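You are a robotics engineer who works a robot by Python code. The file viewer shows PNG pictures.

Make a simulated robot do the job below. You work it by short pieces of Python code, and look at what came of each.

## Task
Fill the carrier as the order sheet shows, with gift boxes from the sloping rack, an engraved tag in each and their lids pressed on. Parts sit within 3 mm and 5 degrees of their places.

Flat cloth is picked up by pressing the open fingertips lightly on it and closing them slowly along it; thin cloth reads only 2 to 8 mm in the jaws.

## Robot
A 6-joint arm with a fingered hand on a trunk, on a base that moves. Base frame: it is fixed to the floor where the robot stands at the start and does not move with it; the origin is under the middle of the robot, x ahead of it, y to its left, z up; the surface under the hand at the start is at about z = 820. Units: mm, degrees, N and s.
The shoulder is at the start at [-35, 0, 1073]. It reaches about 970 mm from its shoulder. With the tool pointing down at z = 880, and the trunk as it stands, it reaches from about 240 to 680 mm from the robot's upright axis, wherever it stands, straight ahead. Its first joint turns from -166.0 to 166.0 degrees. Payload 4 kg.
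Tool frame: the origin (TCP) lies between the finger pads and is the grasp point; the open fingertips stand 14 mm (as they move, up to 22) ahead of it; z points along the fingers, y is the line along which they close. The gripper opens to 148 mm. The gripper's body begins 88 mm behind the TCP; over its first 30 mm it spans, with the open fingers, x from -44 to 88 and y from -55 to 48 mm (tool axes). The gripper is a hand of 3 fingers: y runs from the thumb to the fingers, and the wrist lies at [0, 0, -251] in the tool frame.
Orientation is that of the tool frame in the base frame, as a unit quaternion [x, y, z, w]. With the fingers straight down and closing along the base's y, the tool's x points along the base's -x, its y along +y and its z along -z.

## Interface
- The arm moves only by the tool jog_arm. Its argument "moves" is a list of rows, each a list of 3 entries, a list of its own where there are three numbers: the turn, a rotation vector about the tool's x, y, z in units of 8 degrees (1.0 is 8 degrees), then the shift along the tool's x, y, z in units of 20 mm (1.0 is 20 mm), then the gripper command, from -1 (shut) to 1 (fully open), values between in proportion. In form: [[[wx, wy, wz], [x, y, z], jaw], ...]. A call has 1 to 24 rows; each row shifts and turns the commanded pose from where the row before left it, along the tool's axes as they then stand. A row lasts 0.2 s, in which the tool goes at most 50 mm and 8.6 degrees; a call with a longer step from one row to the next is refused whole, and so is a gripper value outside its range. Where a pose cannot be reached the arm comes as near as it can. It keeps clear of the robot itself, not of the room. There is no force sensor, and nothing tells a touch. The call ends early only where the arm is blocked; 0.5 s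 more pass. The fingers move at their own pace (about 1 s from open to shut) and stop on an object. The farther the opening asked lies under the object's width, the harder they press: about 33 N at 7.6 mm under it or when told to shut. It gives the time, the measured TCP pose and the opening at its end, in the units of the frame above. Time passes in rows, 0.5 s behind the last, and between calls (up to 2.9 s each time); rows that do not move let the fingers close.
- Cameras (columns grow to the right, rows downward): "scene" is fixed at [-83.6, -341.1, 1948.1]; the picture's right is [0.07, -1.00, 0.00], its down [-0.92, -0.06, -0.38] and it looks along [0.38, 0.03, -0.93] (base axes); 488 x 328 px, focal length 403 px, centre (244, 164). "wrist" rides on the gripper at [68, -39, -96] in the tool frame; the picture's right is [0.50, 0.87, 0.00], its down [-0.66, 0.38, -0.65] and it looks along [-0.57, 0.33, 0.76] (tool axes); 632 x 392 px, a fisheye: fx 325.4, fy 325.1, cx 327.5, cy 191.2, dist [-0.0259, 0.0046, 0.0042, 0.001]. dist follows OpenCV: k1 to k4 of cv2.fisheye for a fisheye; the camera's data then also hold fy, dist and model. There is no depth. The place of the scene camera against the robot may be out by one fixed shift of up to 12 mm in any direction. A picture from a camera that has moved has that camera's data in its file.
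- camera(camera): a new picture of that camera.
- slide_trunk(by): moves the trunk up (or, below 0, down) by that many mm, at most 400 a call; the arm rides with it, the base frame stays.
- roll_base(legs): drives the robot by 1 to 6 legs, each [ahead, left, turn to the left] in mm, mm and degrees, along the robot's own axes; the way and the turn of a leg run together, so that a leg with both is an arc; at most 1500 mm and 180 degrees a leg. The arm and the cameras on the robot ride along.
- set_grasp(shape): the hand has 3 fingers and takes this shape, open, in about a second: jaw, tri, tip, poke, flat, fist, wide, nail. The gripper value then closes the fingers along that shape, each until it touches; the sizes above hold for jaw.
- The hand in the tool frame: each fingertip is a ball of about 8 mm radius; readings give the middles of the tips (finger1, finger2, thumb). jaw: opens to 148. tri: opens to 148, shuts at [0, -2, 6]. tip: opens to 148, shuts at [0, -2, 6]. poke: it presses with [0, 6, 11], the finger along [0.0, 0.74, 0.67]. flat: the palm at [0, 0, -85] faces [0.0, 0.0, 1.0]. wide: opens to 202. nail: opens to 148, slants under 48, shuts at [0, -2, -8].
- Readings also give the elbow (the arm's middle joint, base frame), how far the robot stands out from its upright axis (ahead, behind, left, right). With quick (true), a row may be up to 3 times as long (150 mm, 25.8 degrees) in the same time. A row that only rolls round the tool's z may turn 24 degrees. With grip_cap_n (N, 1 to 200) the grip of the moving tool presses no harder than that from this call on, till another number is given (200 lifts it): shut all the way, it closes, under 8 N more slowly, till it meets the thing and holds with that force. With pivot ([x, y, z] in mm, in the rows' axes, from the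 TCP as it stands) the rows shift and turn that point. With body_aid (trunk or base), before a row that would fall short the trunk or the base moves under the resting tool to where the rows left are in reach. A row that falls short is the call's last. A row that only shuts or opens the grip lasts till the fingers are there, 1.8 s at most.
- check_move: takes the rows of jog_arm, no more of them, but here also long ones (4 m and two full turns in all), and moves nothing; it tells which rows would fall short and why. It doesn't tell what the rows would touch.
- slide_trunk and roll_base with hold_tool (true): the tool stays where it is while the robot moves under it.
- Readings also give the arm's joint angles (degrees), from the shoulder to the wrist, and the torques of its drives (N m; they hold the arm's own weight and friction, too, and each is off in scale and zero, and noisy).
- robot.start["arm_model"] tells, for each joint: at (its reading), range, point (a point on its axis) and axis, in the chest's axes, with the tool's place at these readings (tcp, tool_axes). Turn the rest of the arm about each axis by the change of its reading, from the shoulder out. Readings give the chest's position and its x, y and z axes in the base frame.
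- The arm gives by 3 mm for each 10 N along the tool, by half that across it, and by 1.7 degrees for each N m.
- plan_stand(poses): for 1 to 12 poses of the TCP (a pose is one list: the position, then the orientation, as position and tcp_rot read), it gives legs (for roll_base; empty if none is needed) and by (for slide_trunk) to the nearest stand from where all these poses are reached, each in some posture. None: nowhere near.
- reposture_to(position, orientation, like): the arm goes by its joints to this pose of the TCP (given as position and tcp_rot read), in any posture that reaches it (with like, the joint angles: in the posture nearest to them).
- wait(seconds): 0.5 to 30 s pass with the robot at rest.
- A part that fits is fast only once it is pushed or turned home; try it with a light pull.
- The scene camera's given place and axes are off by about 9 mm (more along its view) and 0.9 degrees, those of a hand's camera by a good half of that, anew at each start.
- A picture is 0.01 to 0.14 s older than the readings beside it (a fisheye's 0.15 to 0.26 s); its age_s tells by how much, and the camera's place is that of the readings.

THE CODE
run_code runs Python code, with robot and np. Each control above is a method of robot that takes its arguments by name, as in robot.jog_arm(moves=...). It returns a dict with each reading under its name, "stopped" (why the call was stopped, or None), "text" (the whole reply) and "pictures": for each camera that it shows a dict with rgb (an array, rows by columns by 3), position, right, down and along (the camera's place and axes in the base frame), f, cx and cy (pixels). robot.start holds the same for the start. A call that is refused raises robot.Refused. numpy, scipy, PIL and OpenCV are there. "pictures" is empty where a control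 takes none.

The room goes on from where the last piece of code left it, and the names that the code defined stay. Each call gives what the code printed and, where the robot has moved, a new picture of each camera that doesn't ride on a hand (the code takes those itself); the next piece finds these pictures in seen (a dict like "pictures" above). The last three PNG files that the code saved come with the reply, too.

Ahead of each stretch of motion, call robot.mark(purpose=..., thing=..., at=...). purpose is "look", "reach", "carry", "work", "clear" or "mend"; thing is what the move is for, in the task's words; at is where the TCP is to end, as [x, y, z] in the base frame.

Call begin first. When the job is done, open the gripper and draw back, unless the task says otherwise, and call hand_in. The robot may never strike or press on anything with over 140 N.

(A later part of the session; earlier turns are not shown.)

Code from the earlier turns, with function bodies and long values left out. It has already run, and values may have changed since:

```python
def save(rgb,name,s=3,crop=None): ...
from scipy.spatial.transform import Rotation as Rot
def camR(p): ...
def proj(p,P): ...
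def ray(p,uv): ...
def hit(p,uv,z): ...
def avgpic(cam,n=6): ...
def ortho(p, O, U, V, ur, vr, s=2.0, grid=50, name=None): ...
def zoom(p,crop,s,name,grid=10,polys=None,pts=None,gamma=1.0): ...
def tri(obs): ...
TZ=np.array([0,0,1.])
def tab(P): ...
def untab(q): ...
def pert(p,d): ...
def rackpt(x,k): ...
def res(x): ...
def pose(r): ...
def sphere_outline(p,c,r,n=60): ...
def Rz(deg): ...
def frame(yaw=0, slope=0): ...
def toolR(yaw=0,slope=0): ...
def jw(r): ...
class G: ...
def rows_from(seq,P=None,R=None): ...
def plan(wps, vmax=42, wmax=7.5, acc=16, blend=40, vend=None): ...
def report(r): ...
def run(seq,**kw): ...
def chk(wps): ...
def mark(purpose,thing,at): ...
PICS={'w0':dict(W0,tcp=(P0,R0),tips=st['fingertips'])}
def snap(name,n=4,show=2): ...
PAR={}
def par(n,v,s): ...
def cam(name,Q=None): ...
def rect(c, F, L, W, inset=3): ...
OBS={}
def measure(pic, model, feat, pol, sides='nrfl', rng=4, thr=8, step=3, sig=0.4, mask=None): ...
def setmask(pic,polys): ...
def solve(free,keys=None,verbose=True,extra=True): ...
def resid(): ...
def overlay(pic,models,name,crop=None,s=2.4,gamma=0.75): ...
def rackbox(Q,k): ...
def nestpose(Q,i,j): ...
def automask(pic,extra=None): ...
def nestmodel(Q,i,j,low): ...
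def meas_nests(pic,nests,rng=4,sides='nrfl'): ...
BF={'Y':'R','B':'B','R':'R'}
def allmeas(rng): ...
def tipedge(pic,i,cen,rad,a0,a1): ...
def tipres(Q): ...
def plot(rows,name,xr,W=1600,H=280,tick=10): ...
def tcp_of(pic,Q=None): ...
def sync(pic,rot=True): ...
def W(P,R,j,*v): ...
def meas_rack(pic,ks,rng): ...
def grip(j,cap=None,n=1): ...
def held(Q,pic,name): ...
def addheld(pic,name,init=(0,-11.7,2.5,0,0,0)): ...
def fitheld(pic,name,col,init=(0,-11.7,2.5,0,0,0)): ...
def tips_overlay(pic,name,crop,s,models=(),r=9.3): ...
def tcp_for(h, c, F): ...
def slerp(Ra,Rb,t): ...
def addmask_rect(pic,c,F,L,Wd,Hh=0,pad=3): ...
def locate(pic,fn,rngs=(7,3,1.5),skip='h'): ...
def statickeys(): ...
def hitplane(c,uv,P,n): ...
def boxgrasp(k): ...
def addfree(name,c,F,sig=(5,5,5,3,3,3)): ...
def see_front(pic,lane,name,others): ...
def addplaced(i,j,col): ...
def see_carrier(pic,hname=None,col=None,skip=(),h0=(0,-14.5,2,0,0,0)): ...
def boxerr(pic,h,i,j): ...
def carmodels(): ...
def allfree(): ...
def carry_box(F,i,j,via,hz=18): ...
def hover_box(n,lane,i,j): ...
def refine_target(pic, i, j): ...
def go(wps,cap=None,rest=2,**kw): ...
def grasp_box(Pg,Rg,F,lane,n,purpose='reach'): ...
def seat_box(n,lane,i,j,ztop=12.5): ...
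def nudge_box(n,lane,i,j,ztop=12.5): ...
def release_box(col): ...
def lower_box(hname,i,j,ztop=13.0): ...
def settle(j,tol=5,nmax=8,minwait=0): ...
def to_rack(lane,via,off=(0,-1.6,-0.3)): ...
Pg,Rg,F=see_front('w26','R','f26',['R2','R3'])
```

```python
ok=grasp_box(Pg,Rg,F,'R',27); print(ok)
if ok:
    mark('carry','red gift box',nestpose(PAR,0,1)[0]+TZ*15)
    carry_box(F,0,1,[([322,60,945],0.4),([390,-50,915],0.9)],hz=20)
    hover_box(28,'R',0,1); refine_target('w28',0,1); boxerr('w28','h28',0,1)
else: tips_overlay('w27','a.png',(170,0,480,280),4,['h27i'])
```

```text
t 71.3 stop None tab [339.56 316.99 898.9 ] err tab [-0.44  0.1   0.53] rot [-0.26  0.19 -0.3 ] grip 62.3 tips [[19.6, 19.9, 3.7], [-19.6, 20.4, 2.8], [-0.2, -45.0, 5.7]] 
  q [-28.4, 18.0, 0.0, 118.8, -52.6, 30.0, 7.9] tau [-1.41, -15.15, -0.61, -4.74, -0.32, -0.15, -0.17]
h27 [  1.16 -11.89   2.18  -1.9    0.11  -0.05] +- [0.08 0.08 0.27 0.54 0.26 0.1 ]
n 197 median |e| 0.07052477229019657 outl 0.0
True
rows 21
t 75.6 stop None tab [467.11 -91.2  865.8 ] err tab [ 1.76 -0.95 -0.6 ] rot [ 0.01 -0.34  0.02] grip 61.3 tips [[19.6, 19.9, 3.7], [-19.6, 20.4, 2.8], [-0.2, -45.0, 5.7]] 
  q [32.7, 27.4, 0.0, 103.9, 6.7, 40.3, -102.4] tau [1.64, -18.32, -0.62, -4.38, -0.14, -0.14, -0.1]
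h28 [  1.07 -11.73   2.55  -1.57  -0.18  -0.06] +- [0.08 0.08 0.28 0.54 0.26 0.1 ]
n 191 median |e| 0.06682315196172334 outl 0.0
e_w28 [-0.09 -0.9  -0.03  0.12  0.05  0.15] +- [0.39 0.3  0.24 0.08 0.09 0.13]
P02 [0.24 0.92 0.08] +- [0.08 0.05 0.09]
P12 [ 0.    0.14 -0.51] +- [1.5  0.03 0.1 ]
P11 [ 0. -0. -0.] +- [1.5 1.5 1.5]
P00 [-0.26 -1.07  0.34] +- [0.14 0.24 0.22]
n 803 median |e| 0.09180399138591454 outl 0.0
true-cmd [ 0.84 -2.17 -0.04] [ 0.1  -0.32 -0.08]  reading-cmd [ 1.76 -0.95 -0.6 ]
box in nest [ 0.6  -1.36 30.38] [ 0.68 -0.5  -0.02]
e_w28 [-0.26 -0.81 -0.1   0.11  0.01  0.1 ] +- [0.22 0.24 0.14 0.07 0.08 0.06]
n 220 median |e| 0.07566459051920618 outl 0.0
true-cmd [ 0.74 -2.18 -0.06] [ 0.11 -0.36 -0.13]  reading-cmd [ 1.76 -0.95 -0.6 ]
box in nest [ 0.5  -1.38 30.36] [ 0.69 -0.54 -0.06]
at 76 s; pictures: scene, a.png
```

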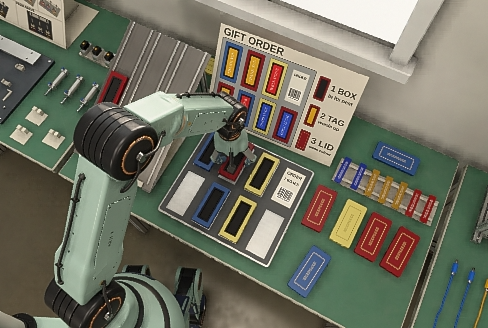

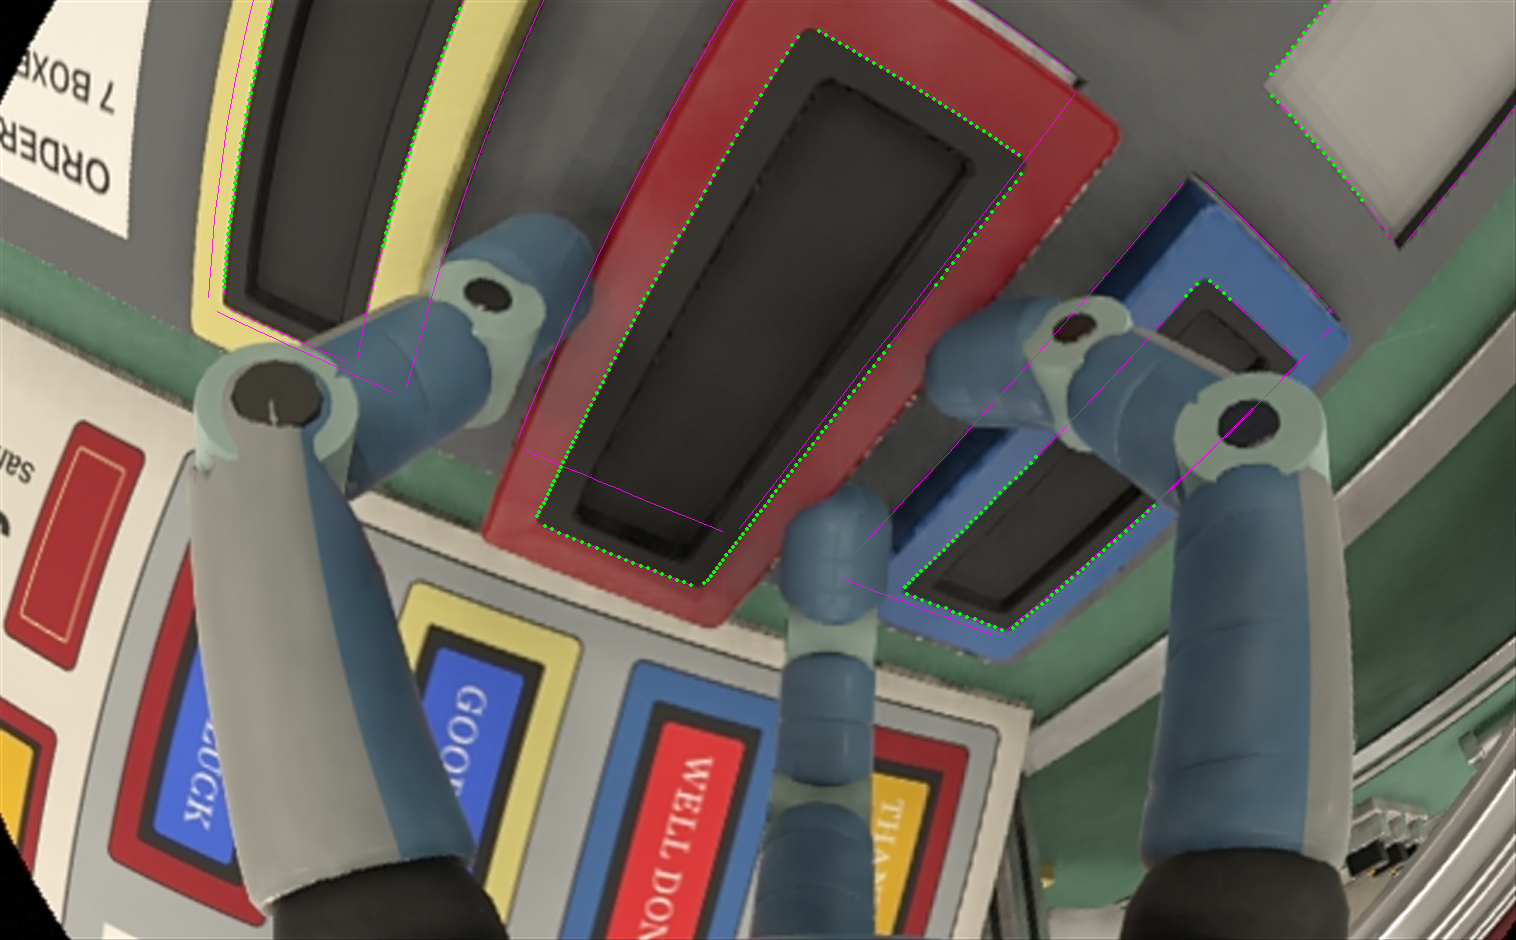

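```python
def seated(n,i,j):
    bc,bF=held(PAR,'w%d'%n,'h%d'%n); c,Fn=nestpose(PAR,i,j); e=(bc-c)@Fn; r=Rot.from_matrix(Fn.T@bF).as_rotvec(degrees=True)
    top=e[2]+abs(r[1])*1.1+abs(r[0])*0.47
    print('highest corner',top); return abs(e[0])<1.1 and abs(e[1])+abs(r[2])*1.1<2.0 and top<15.0
def release_box(col,i,j):
    mark('clear',col+' gift box',G.P+TZ*50); grip(jw(56)); ok=settle(jw(56),minwait=1.5); addplaced(i,j,col[0].upper()); return ok
seat_box(29,'R',0,1,12.3)
if seated(29,0,1) and release_box('red',0,1):
    to_rack('R',[([360,-40,930],0.3),([318,90,955],0.8)],off=(-0.5,-2.2,-0.5))
    snap('w30',show=0); automask('w30')
    Pg,Rg,F=see_front('w30','R','f30',['R2'])
    overlay('w30',['R2i','f30i'],'b.png',s=1.8)
```

```text
t 76.7 stop None tab [466.43 -89.65 847.9 ] err tab [ 1.54 -0.79 -0.42] rot [-0.14 -0.41 -0.05] grip 61.3 tips [[19.6, 19.9, 3.7], [-19.6, 20.4, 2.8], [-0.2, -45.0, 5.7]] 
  q [32.2, 29.4, 0.0, 103.9, 6.3, 38.6, -101.8] tau [1.55, -18.69, -0.54, -4.26, -0.13, -0.08, -0.15]
h29 [  1.07 -11.73   2.55  -1.6   -0.2   -0.06] +- [0.08 0.08 0.28 0.54 0.26 0.1 ]
n 192 median |e| 0.06600272612247378 outl 0.0
e_w29 [-0.7   0.12  1.79 -0.   -0.01 -0.04] +- [0.34 0.26 0.16 0.07 0.1  0.09]
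P02 [0.23 0.93 0.04] +- [0.08 0.04 0.08]
P12 [ 0.    0.14 -0.51] +- [1.5  0.03 0.1 ]
P11 [0. 0. 0.] +- [1.5 1.5 1.5]
P00 [-0.3  -1.09  0.33] +- [0.08 0.1  0.16]
n 955 median |e| 0.09198461232791495 outl 0.0
true-cmd [ 1.04 -2.24  2.83] [-0.1  -0.36 -0.11]  reading-cmd [ 1.54 -0.79 -0.42]
e_w29 [-0.86  0.47  1.76 -0.08 -0.05 -0.09] +- [0.18 0.18 0.11 0.06 0.07 0.05]
n 265 median |e| 0.10815280913770914 outl 0.0
true-cmd [ 0.9  -2.13  2.84] [-0.16 -0.42 -0.15]  reading-cmd [ 1.54 -0.79 -0.42]
box in nest [ 0.17  0.04 15.25] [ 0.38 -0.13 -0.03]
highest corner 15.568348458214485
at 77 s; pictures: scene, a.png
```

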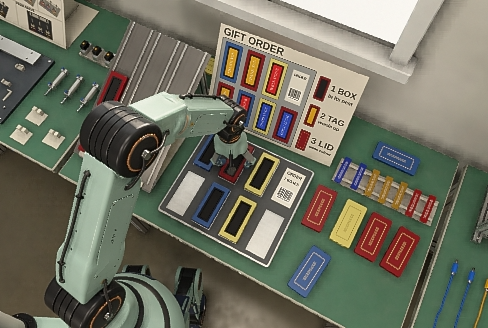

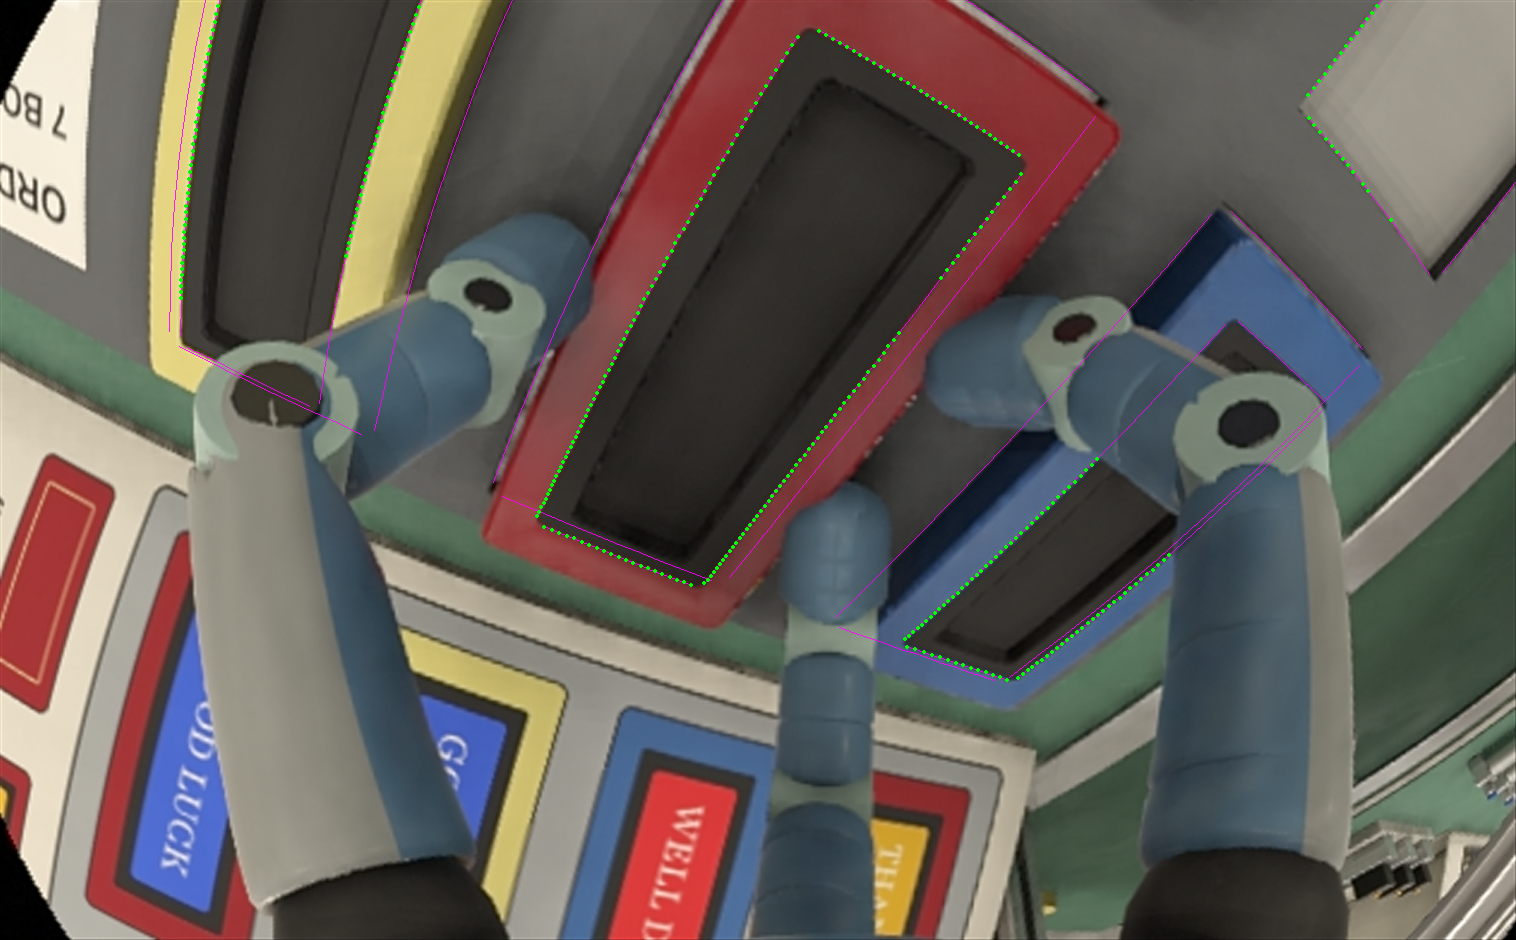

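```python
r=robot.wait(seconds=0.5); G.last=r; report(r)
def recheck(n,lane,i,j):
    pic='w%d'%n; snap(pic,show=0); see_carrier(pic,'h%d'%n,lane,skip=[(i,j)],h0=PAR['h%d'%(n-1)]); refine_target(pic,i,j); boxerr(pic,'h%d'%n,i,j)
recheck(30,'R',0,1); print(seated(30,0,1))
```

```text
t 77.2 stop None tab [466.43 -89.65 848.1 ] err tab [ 1.54 -0.79 -0.22] rot [-0.14 -0.41 -0.05] grip 61.3 tips [[19.6, 19.9, 3.7], [-19.6, 20.4, 2.8], [-0.2, -45.0, 5.7]] 
  q [32.3, 29.3, 0.0, 103.9, 6.3, 38.6, -101.8] tau [1.69, -18.53, -0.52, -4.56, -0.14, -0.04, -0.12]
h30 [  1.07 -11.73   2.56  -1.6   -0.21  -0.05] +- [0.08 0.08 0.28 0.54 0.26 0.1 ]
n 192 median |e| 0.06243538126173441 outl 0.0
e_w30 [-0.59 -0.   -0.55  0.03 -0.01 -0.  ] +- [0.34 0.26 0.16 0.06 0.1  0.09]
P02 [0.23 0.94 0.01] +- [0.08 0.03 0.07]
P12 [ 0.    0.14 -0.51] +- [1.5  0.03 0.1 ]
P11 [-0.  0. -0.] +- [1.5 1.5 1.5]
P00 [-0.33 -1.07  0.35] +- [0.07 0.07 0.14]
n 1113 median |e| 0.09059644524874184 outl 0.0
true-cmd [ 1.07 -2.2   0.62] [-0.09 -0.38 -0.07]  reading-cmd [ 1.54 -0.79 -0.22]
e_w30 [-0.84  0.4  -0.61 -0.06 -0.07 -0.07] +- [0.17 0.17 0.11 0.05 0.06 0.05]
n 265 median |e| 0.11009125248231505 outl 0.0
true-cmd [ 0.88 -2.1   0.63] [-0.14 -0.46 -0.14]  reading-cmd [ 1.54 -0.79 -0.22]
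box in nest [ 0.15  0.08 13.03] [ 0.41 -0.17 -0.02]
highest corner 13.411285437324526
True
at 77 s; pictures: scene
```

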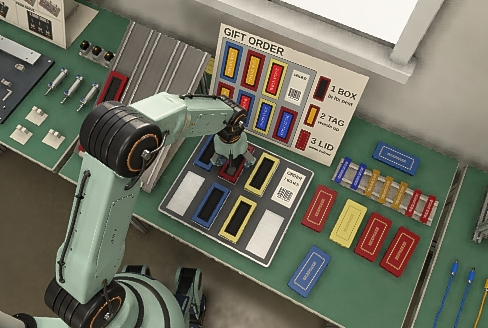

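```python
def snap(name,n=4,show=0,wait=True):
    if wait: G.last=robot.wait(seconds=0.5)
    p=avgpic('wrist',n); p['tcp']=pose(G.last); p['tips']=G.last['fingertips']; PICS[name]=p
    if show: save(p['rgb'],name+'.png',show)
    return p
def go(wps,cap=None,rest=0,**kw):
    seq=plan(wps,**kw); seq+=[seq[-1]]*rest
    return run(seq,**({'grip_cap_n':cap} if cap else {}))
def report(r):
    P,R=pose(r); e=P-G.P
    print('t',r['t'],r['stopped'] or '','tab',tab(P),'err',tab(e),'grip',r['grip_width'],r['fingertips'],'tau',r['joint torques'])
if release_box('red',0,1):
    to_rack('R',[([360,-40,930],0.3),([318,90,955],0.8)],off=(-0.5,-2.2,-0.5))
    snap('w31'); automask('w31')
    Pg,Rg,F=see_front('w31','R','f31',['R2'])
    overlay('w31',['R2i','f31i'],'b.png',s=1.8)
```

```text
t 78.7  tab [466.29 -89.82 849.  ] err [ 1.39 -0.96  0.68] grip 100.3 [[53.3, 27.7, 6.3], [-52.3, 28.2, 5.3], [0.4, -55.9, 5.9]] tau [1.67, -17.68, -0.45, -3.45, -0.08, -0.12, -0.17]
  t 79.2 99.8 [[50.3, 27.7, 5.1], [-51.3, 28.1, 6.4], [0.4, -55.9, 5.9]] dz 1.1
  t 79.7 97.7 [[48.5, 28.1, 5.6], [-49.6, 27.7, 5.7], [0.4, -55.9, 5.9]] dz 1.7
  t 80.2 96.5 [[48.5, 28.1, 5.6], [-47.9, 28.5, 6.1], [0.4, -55.9, 5.9]] dz 1.6
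t 84.1  tab [330.26 316.33 920.  ] err [ 0.64 -0.68 -0.06] grip 96.7 [[48.5, 28.1, 5.6], [-47.9, 28.5, 6.1], [0.4, -55.9, 5.9]] tau [-0.55, -14.28, -0.61, -4.57, -0.26, -0.06, -0.16]
e_w31 [-0.05 -2.38 -0.97 -0.15  0.04  0.02] +- [0.3  0.54 0.31 0.15 0.1  0.13]
f31 [ 0.14 -0.41 -0.    0.    0.01 -0.5 ] +- [0.21 0.28 0.05 0.05 0.05 0.16]
n 257 median |e| 0.0809299439346397 outl 0.0
true-cmd [ 0.75 -3.07 -1.04] [-0.22 -0.27 -0.01]  reading-cmd [ 0.72 -0.87  0.04]
at 85 s; pictures: scene, b.png
```

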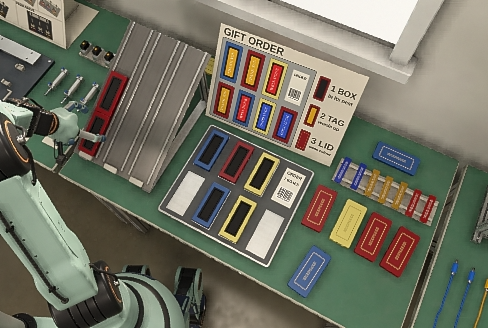

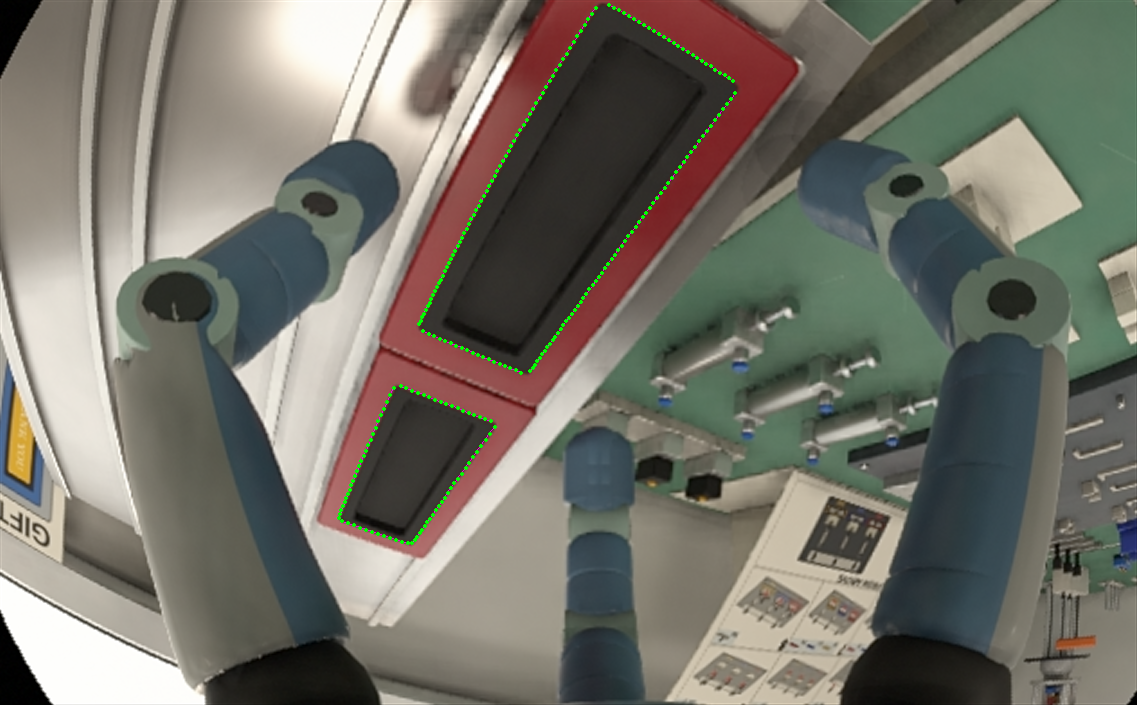

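```python
def grasp_box(Pg,Rg,F,lane,n,purpose='reach'):
    mark(purpose,{'B':'blue','R':'red'}[lane]+' gift box',Pg)
    seq=plan([W(Pg+F[:,2]*0.3,Rg,jw(56))],vmax=12); seq+=[seq[-1]]
    seq.append((seq[-1][0],seq[-1][1],jw(36)))
    r=run(seq,grip_cap_n=15)
    p=snap('w%d'%n,wait=False); automask('w%d'%n); fitheld('w%d'%n,'h%d'%n,lane)
    h=PAR['h%d'%n]; return 55<r['grip_width']<76 and abs(h[0])<3 and abs(h[1]+13)<4 and 0<h[2]<4.2 and np.abs(h[3:]).max()<3
ok=grasp_box(Pg,Rg,F,'R',32); print(ok)
if ok:
    mark('carry','red gift box',nestpose(PAR,1,0)[0]+TZ*15)
    carry_box(F,1,0,[([316,70,945],0.5),([315,0,925],0.9)],hz=18)
    hover_box(33,'R',1,0); refine_target('w33',1,0); boxerr('w33','h33',1,0)
else: tips_overlay('w32','a.png',(170,0,480,280),4,['h32i'])
```

```text
t 87.0  tab [339.22 316.52 897.8 ] err [ 0.62 -0.19 -0.33] grip 61.5 [[20.8, 20.6, 3.5], [-21.1, 20.1, 2.7], [0.5, -44.4, 6.7]] tau [-1.66, -14.45, -0.43, -4.92, -0.26, -0.2, -0.15]
h32 [  0.84 -11.64   2.02  -1.16   0.19  -0.53] +- [0.08 0.08 0.28 0.53 0.26 0.1 ]
n 196 median |e| 0.06807669490743173 outl 0.0
True
t 90.6  tab [314.76  -0.64 863.5 ] err [-1.08 -0.07 -0.9 ] grip 63.6 [[22.4, 17.1, 3.0], [-22.8, 18.2, 3.7], [0.6, -47.0, 6.2]] tau [0.94, -11.54, -0.67, -3.37, -0.09, -0.09, -0.19]
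h33 [  0.69 -14.17   2.7   -0.62   0.83  -0.73] +- [0.08 0.07 0.27 0.54 0.25 0.1 ]
n 195 median |e| 0.0653734256726143 outl 0.0
e_w33 [-0.74 -0.57 -0.47 -0.1  -0.13 -0.12] +- [0.36 0.36 0.24 0.06 0.07 0.08]
P02 [ 0.23  0.96 -0.04] +- [0.07 0.03 0.07]
P12 [ 0.19  0.13 -0.51] +- [0.25 0.03 0.1 ]
P11 [ 0.01  1.38 -0.27] +- [1.5  0.22 0.21]
P00 [-0.34 -1.04  0.33] +- [0.06 0.06 0.11]
P01 [0. 0. 0.] +- [1.5 1.5 1.5]
n 1333 median |e| 0.08699376536716287 outl 0.0
true-cmd [ 1.14 -1.41 -1.2 ] [-0.09 -0.51 -0.36]  reading-cmd [-0.86 -0.08 -1.1 ]
box in nest [ 1.21 -3.03 27.16] [-0.46  0.33  0.35]
e_w33 [-1.22 -0.33 -0.2  -0.09 -0.12 -0.09] +- [0.16 0.14 0.22 0.04 0.06 0.04]
n 271 median |e| 0.1468010973575927 outl 0.0
true-cmd [ 0.57 -1.32 -0.93] [-0.08 -0.5  -0.34]  reading-cmd [-0.86 -0.08 -1.1 ]
box in nest [ 0.64 -2.96 27.42] [-0.45  0.34  0.38]
at 91 s; pictures: scene, a.png
```

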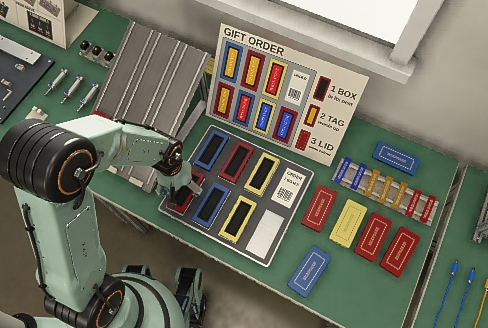

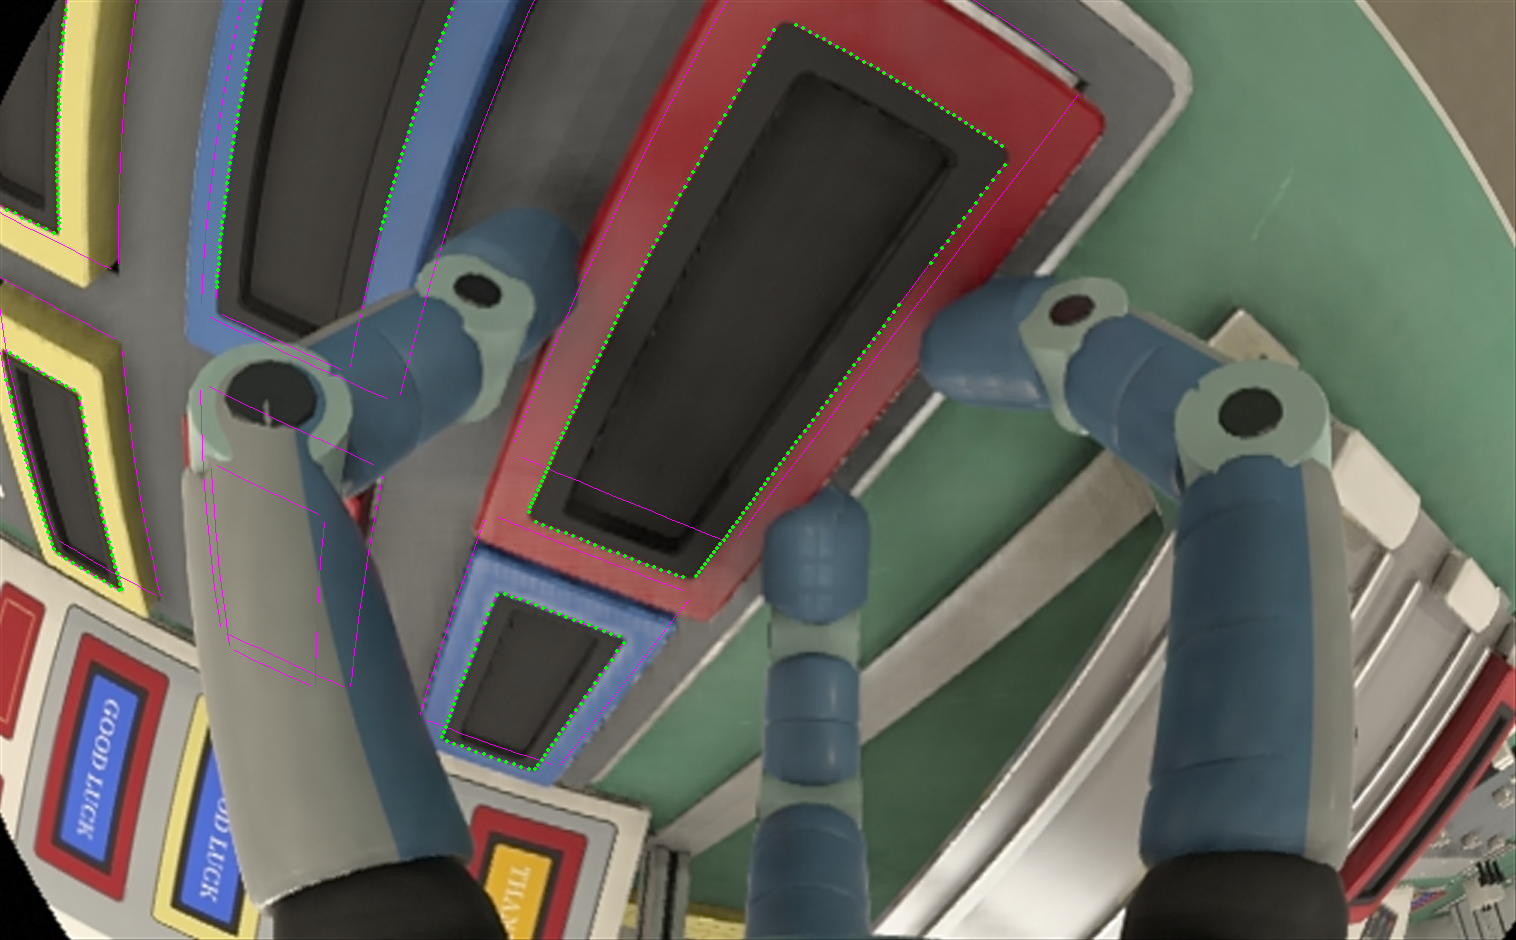

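```python
def seat_box(n,lane,i,j,ztop=12.5):
    run(lower_box('h%d'%(n-1),i,j,ztop)); recheck(n,lane,i,j); overlay('w%d'%n,carmodels()+['h%di'%n],'a.png',s=1.8)
seat_box(34,'R',1,0,12.3)
if seated(34,1,0) and release_box('red',1,0):
    to_rack('R',[([315,60,950],0.6)],off=(0,-2.5,-0.8))
    snap('w35'); automask('w35')
    Pg,Rg,F=see_front('w35','R','f35',[])
    overlay('w35',['f35i'],'b.png',s=1.8)
```

```text
t 92.2  tab [316.21   2.06 847.9 ] err [ 0.84 -0.31 -1.55] grip 63.6 [[22.4, 17.1, 3.0], [-24.1, 18.5, 4.1], [0.6, -47.0, 6.2]] tau [0.93, -12.66, -0.67, -2.64, -0.11, -0.09, -0.2]
h34 [  0.72 -14.11   2.72  -0.58   0.72  -0.66] +- [0.08 0.07 0.27 0.54 0.25 0.1 ]
n 200 median |e| 0.06508368736953633 outl 0.0
e_w34 [ 0.1   0.45 -0.27  0.02 -0.11 -0.06] +- [0.28 0.18 0.24 0.05 0.06 0.05]
P02 [ 0.21  0.96 -0.05] +- [0.07 0.03 0.07]
P12 [-0.08  0.13 -0.54] +- [0.15 0.03 0.09]
P11 [ 0.01  1.34 -0.28] +- [1.5  0.06 0.14]
P00 [-0.36 -0.99  0.28] +- [0.06 0.05 0.09]
P01 [0. 0. 0.] +- [1.5 1.5 1.5]
n 1526 median |e| 0.09730582993219086 outl 0.0
true-cmd [ 1.27 -1.77 -0.16] [-0.07 -0.51  0.02]  reading-cmd [ 0.79 -0.44 -1.45]
e_w34 [-0.27  0.71 -0.02  0.06 -0.11 -0.07] +- [0.13 0.12 0.18 0.04 0.05 0.04]
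n 236 median |e| 0.11386905017695814 outl 0.0
true-cmd [ 0.81 -1.64  0.09] [-0.04 -0.49  0.01]  reading-cmd [ 0.79 -0.44 -1.45]
box in nest [ 0.3  -0.27 13.29] [0.24 0.06 0.28]
highest corner 13.465244507203275
t 93.9  tab [316.06   1.89 848.3 ] err [ 0.69 -0.48 -1.15] grip 96.5 [[47.6, 27.9, 5.8], [-46.6, 28.1, 5.9], [0.1, -57.2, 6.0]] tau [0.8, -12.58, -0.66, -2.62, -0.08, -0.11, -0.17]
  t 94.4 96.9 [[47.6, 27.9, 5.8], [-47.3, 27.8, 5.1], [0.3, -56.1, 5.7]] dz -1.3
  t 94.9 96.9 [[47.6, 27.9, 5.8], [-47.3, 27.8, 5.1], [0.3, -56.1, 5.7]] dz -1.3
  t 95.5 96.9 [[47.6, 27.9, 5.8], [-47.3, 27.8, 5.1], [0.3, -56.1, 5.7]] dz -1.3
t 98.4  tab [330.15 317.59 918.5 ] err [ 1.03  0.28 -1.86] grip 97.5 [[47.6, 27.9, 5.8], [-47.3, 27.8, 5.1], [0.3, -56.1, 5.7]] tau [-0.71, -15.02, -0.52, -4.17, -0.43, -0.06, -0.11]
e_w35 [ 0.25 -0.42 -1.52 -0.09 -0.04 -0.03] +- [1.05 1.29 0.6  0.18 0.17 0.2 ]
f35 [ 0.25  1.12  0.    0.    0.01 -0.15] +- [1.07 1.39 0.05 0.05 0.05 0.23]
n 174 median |e| 0.1120268337414104 outl 0.0
true-cmd [ 0.34 -1.42 -1.59] [-0.04  0.07 -0.12]  reading-cmd [ 0.87 -0.12 -1.76]
at 99 s; pictures: scene, a.png, b.png
```

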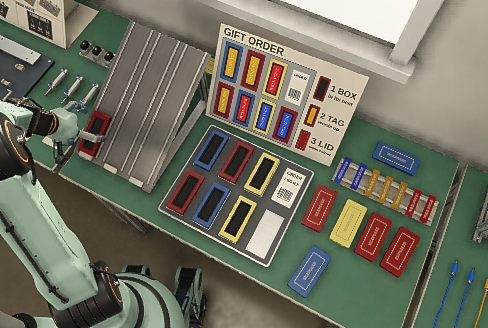

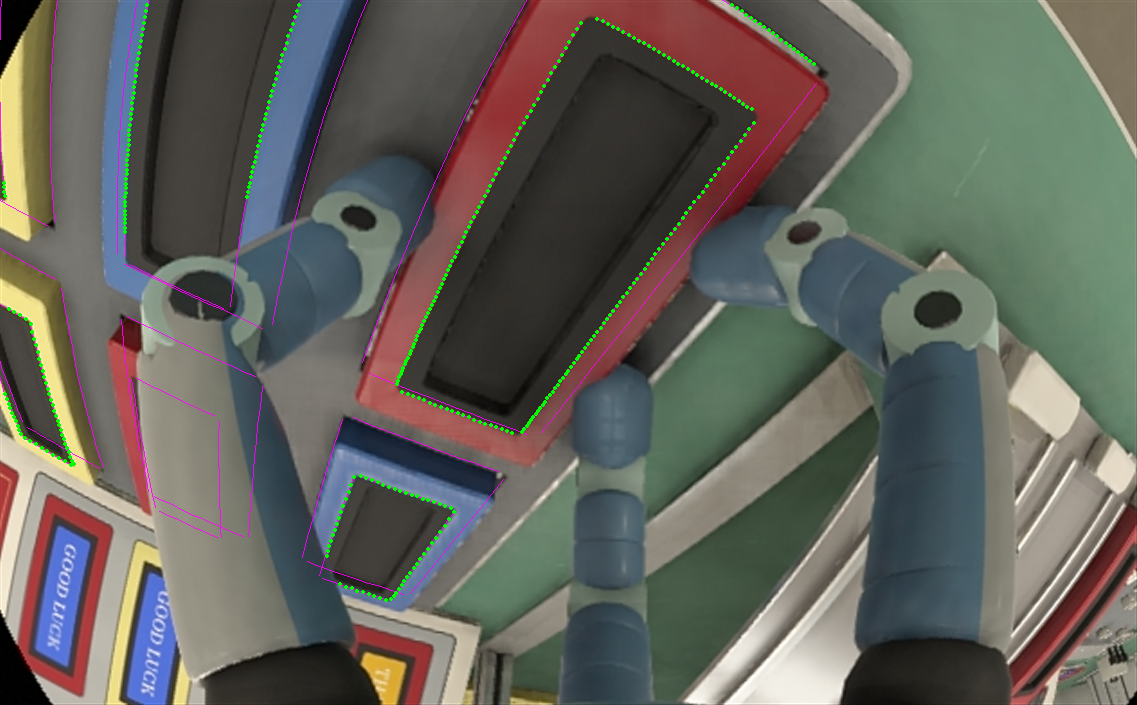

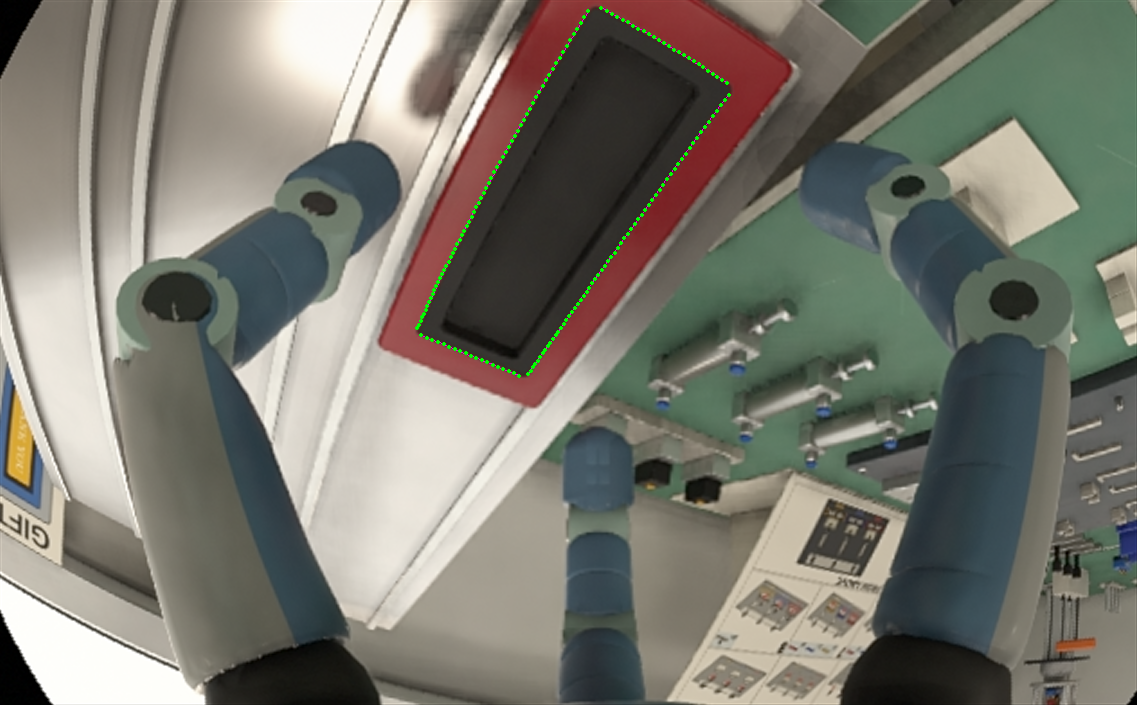

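```python
ok=grasp_box(Pg,Rg,F,'R',36); print(ok)
if ok:
    mark('carry','red gift box',nestpose(PAR,1,3)[0]+TZ*15)
    carry_box(F,1,3,[([315,60,940],0.4)],hz=18)
    hover_box(37,'R',1,3); refine_target('w37',1,3); boxerr('w37','h37',1,3)
else: tips_overlay('w36','a.png',(170,0,480,280),4,['h36i'])
```

```text
t 101.6  tab [340.84 315.8  897.1 ] err [ 1.76 -0.78 -1.6 ] grip 62.2 [[20.9, 18.3, 3.2], [-20.8, 19.2, 3.5], [1.0, -45.1, 6.3]] tau [-1.51, -15.4, -0.64, -4.91, -0.46, -0.33, -0.12]
h36 [  0.23 -11.72   2.73  -0.24   0.7    0.13] +- [0.09 0.08 0.3  0.52 0.27 0.1 ]
n 184 median |e| 0.062206343253402296 outl 0.0
True
t 106.5  tab [ 309.91 -258.57  866.6 ] err [ 0.7 -0.7  2.2] grip 63.0 [[22.5, 17.9, 4.1], [-24.8, 17.2, 4.3], [0.4, -45.9, 6.2]] tau [2.04, -14.14, -0.5, -3.86, -0.08, -0.14, -0.13]
h37 [  0.21 -14.77  -2.94   9.6   -0.64   1.49] +- [0.12 0.1  0.41 0.66 0.45 0.19]
n 177 median |e| 0.3239838400229633 outl 0.022598870056497175
e_w37 [-0.73  2.01  0.72 -0.06  0.02 -0.33] +- [0.39 0.34 0.48 0.07 0.06 0.07]
P02 [ 0.19  0.96 -0.07] +- [0.07 0.03 0.07]
P12 [-0.08  0.12 -0.56] +- [0.14 0.03 0.09]
P11 [ 0.91  1.35 -0.24] +- [0.28 0.04 0.13]
P00 [-0.36 -0.96  0.24] +- [0.06 0.04 0.08]
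P01 [ 0.19 -0.61 -0.29] +- [0.29 0.27 0.42]
P10 [ 0.89 -0.59 -0.53] +- [0.46 0.71 0.71]
n 1773 median |e| 0.10973448839224523 outl 0.0005640157924421884
true-cmd [-0.24 -0.18  1.7 ] [ 0.01 -0.29 -0.32]  reading-cmd [ 1.01 -0.67  2.  ]
box in nest [ 0.24 -2.35 35.68] [-10.58  -0.91  -1.83]
e_w37 [ 0.06  1.54  0.11  0.04 -0.01 -0.19] +- [0.11 0.21 0.23 0.04 0.04 0.04]
n 261 median |e| 0.17842452726794975 outl 0.0038314176245210726
true-cmd [0.56 0.03 1.14] [ 0.11 -0.27 -0.18]  reading-cmd [ 1.01 -0.67  2.  ]
box in nest [ 1.08 -2.12 35.09] [-10.48  -0.9   -1.69]
at 107 s; pictures: scene, a.png
```

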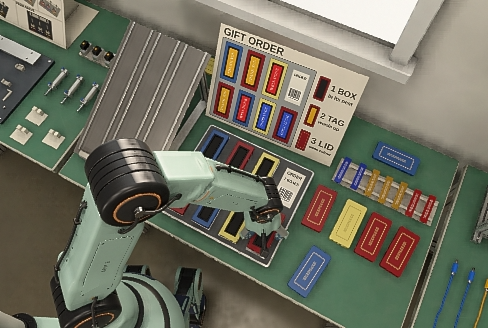

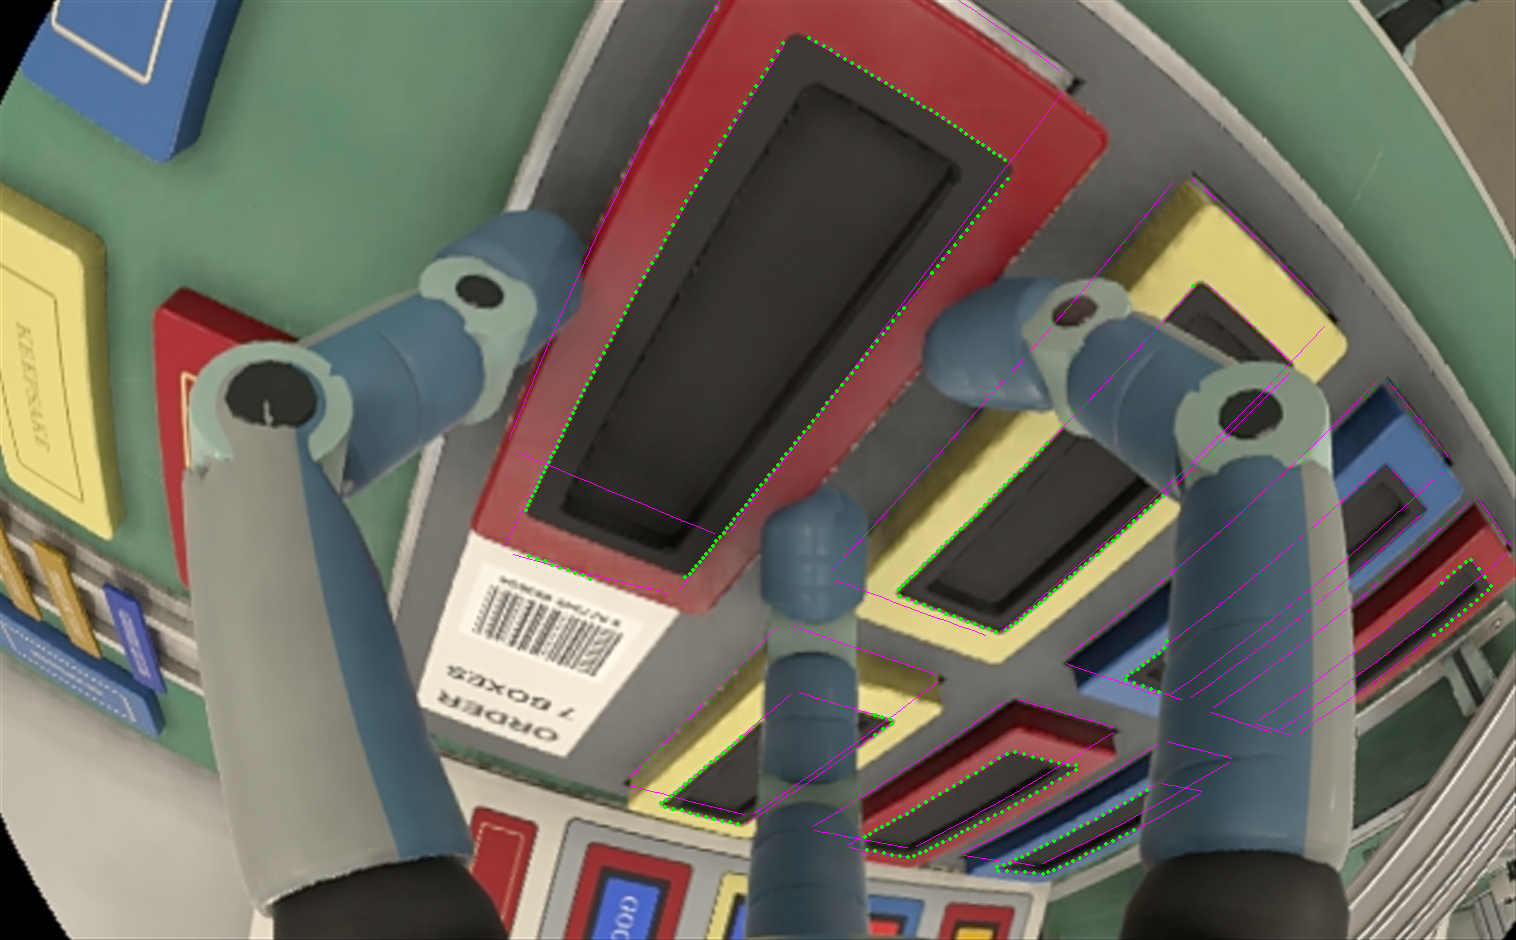

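```python
def fitheld(pic,name,col,init=(0,-12.5,2.5,0,0,0)):
    addheld(pic,name,init)
    for rng in(7,3,1.5):
        measure(pic,name+'i',{'Y':'yel','B':'br','R':'red'}[col] if rng>5 else BF[col],-1,rng=rng,thr=10); solve([name],[(pic,name+'i')],verbose=rng<2,extra=False)
for k in list(OBS):
    if k[0]=='w37': del OBS[k]
see_carrier('w37','h37','R',skip=[(1,3)],h0=(0,-13,2.5,0,0,0)); refine_target('w37',1,3); boxerr('w37','h37',1,3)
overlay('w37',carmodels()+['F13','h37i'],'a.png')
```

```text
h37 [ -0.38 -13.54   3.37   0.42   1.61   0.66] +- [0.09 0.08 0.29 0.51 0.25 0.1 ]
n 193 median |e| 0.060511903338319954 outl 0.0
e_w37 [-0.73  2.01  0.72 -0.06  0.02 -0.33] +- [0.39 0.34 0.48 0.07 0.06 0.07]
P02 [ 0.19  0.96 -0.07] +- [0.07 0.03 0.07]
P12 [-0.08  0.12 -0.56] +- [0.14 0.03 0.09]
P11 [ 0.91  1.35 -0.24] +- [0.28 0.04 0.13]
P00 [-0.36 -0.96  0.24] +- [0.06 0.04 0.08]
P01 [ 0.19 -0.61 -0.29] +- [0.29 0.27 0.42]
P10 [ 0.89 -0.59 -0.53] +- [0.46 0.71 0.71]
n 1773 median |e| 0.10973391165663388 outl 0.0005640157924421884
true-cmd [-0.24 -0.18  1.7 ] [ 0.01 -0.29 -0.32]  reading-cmd [ 1.01 -0.67  2.  ]
e_w37 [ 0.06  1.54  0.11  0.04 -0.01 -0.19] +- [0.11 0.21 0.23 0.04 0.04 0.04]
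n 261 median |e| 0.17839768348312868 outl 0.0038314176245210726
true-cmd [0.56 0.03 1.14] [ 0.11 -0.27 -0.18]  reading-cmd [ 1.01 -0.67  2.  ]
box in nest [ 1.69 -0.99 28.77] [-1.3   1.34 -0.86]
at 107 s; pictures: a.png
```

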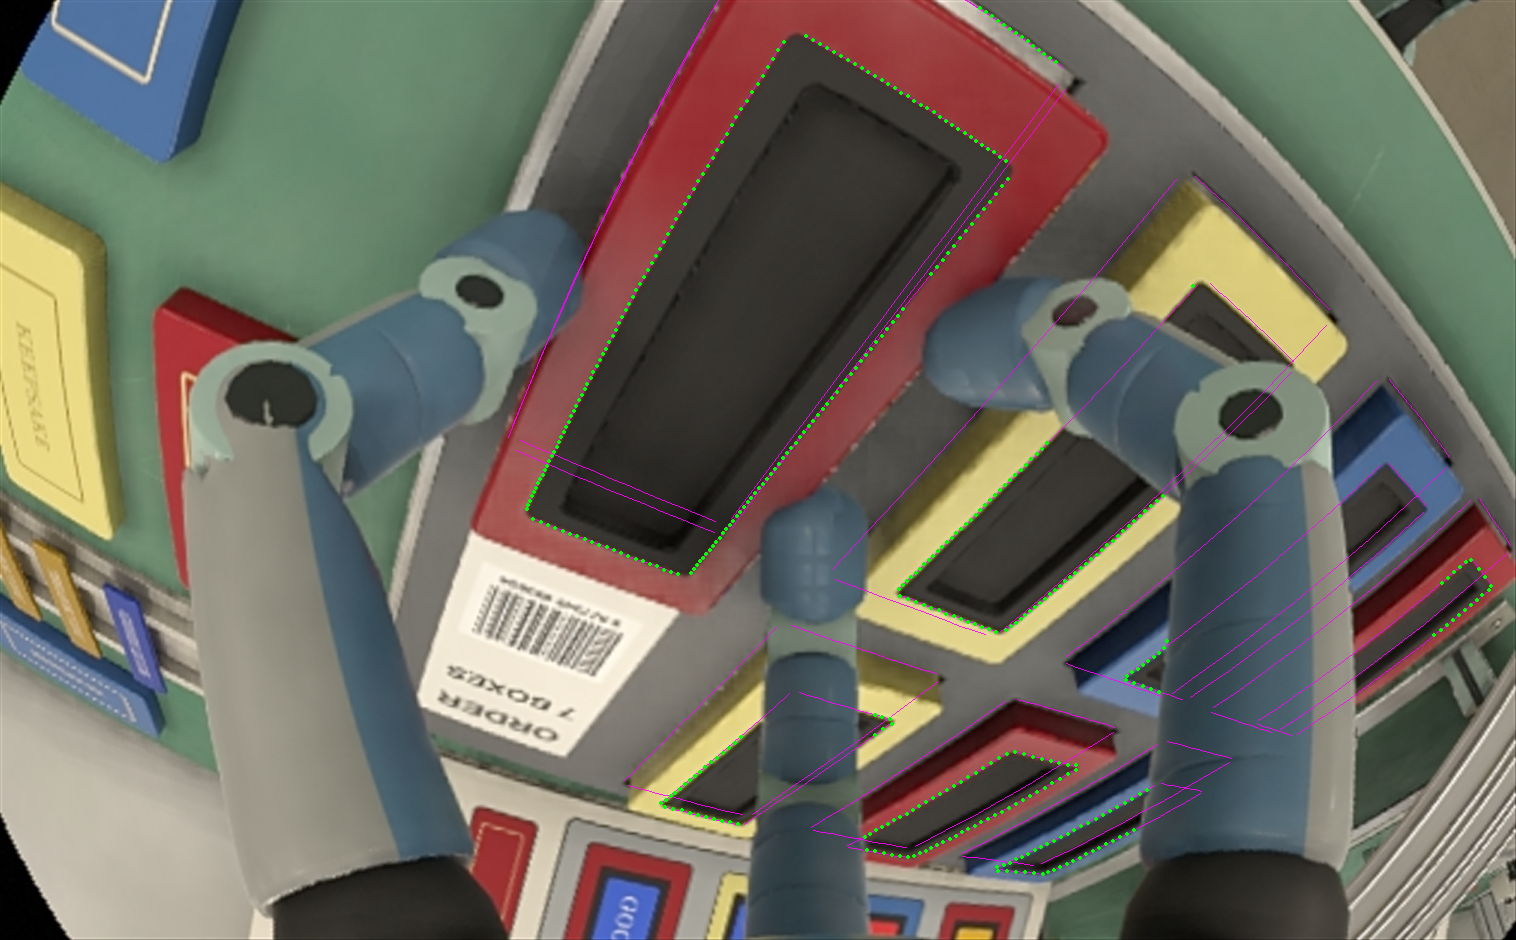

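```python
seat_box(38,'R',1,3,12.3); print(seated(38,1,3))
overlay('w38',['N13','F13','h38i'],'b.png',(180,0,500,240),4)
```

```text
t 108.1  tab [ 307.64 -257.37  848.4 ] err [ 0.37 -0.47  0.21] grip 63.0 [[22.5, 17.9, 4.1], [-24.8, 17.2, 4.3], [0.4, -45.9, 6.2]] tau [2.11, -14.5, -0.52, -2.9, -0.3, -0.23, -0.11]
h38 [ -0.37 -13.49   3.35   0.47   1.64   0.76] +- [0.09 0.08 0.3  0.51 0.26 0.1 ]
n 188 median |e| 0.06735207693455542 outl 0.0
e_w38 [-0.23  1.85 -0.59 -0.09 -0.   -0.4 ] +- [0.32 0.28 0.32 0.05 0.05 0.07]
P02 [ 0.17  0.97 -0.09] +- [0.06 0.03 0.06]
P12 [ 0.01  0.1  -0.55] +- [0.1  0.03 0.08]
P11 [ 1.04  1.35 -0.2 ] +- [0.16 0.04 0.12]
P00 [-0.36 -0.95  0.23] +- [0.06 0.04 0.08]
P01 [ 0.16 -0.53 -0.23] +- [0.18 0.18 0.33]
P10 [ 1.1  -0.69 -0.53] +- [0.17 0.46 0.55]
n 2028 median |e| 0.12345380536288766 outl 0.0009861932938856016
true-cmd [0.08 0.24 0.83] [-0.08 -0.21 -0.41]  reading-cmd [ 0.33 -0.38  0.21]
e_w38 [ 0.38  1.55 -0.96 -0.03 -0.01 -0.3 ] +- [0.09 0.21 0.23 0.04 0.04 0.04]
n 278 median |e| 0.17843983722027273 outl 0.0035971223021582736
true-cmd [0.67 0.44 0.48] [-0.01 -0.19 -0.31]  reading-cmd [ 0.33 -0.38  0.21]
box in nest [ 0.06  0.45 11.69] [-0.34  0.43 -0.23]
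highest corner 12.319907997404421
True
at 109 s; pictures: scene, a.png, b.png
```

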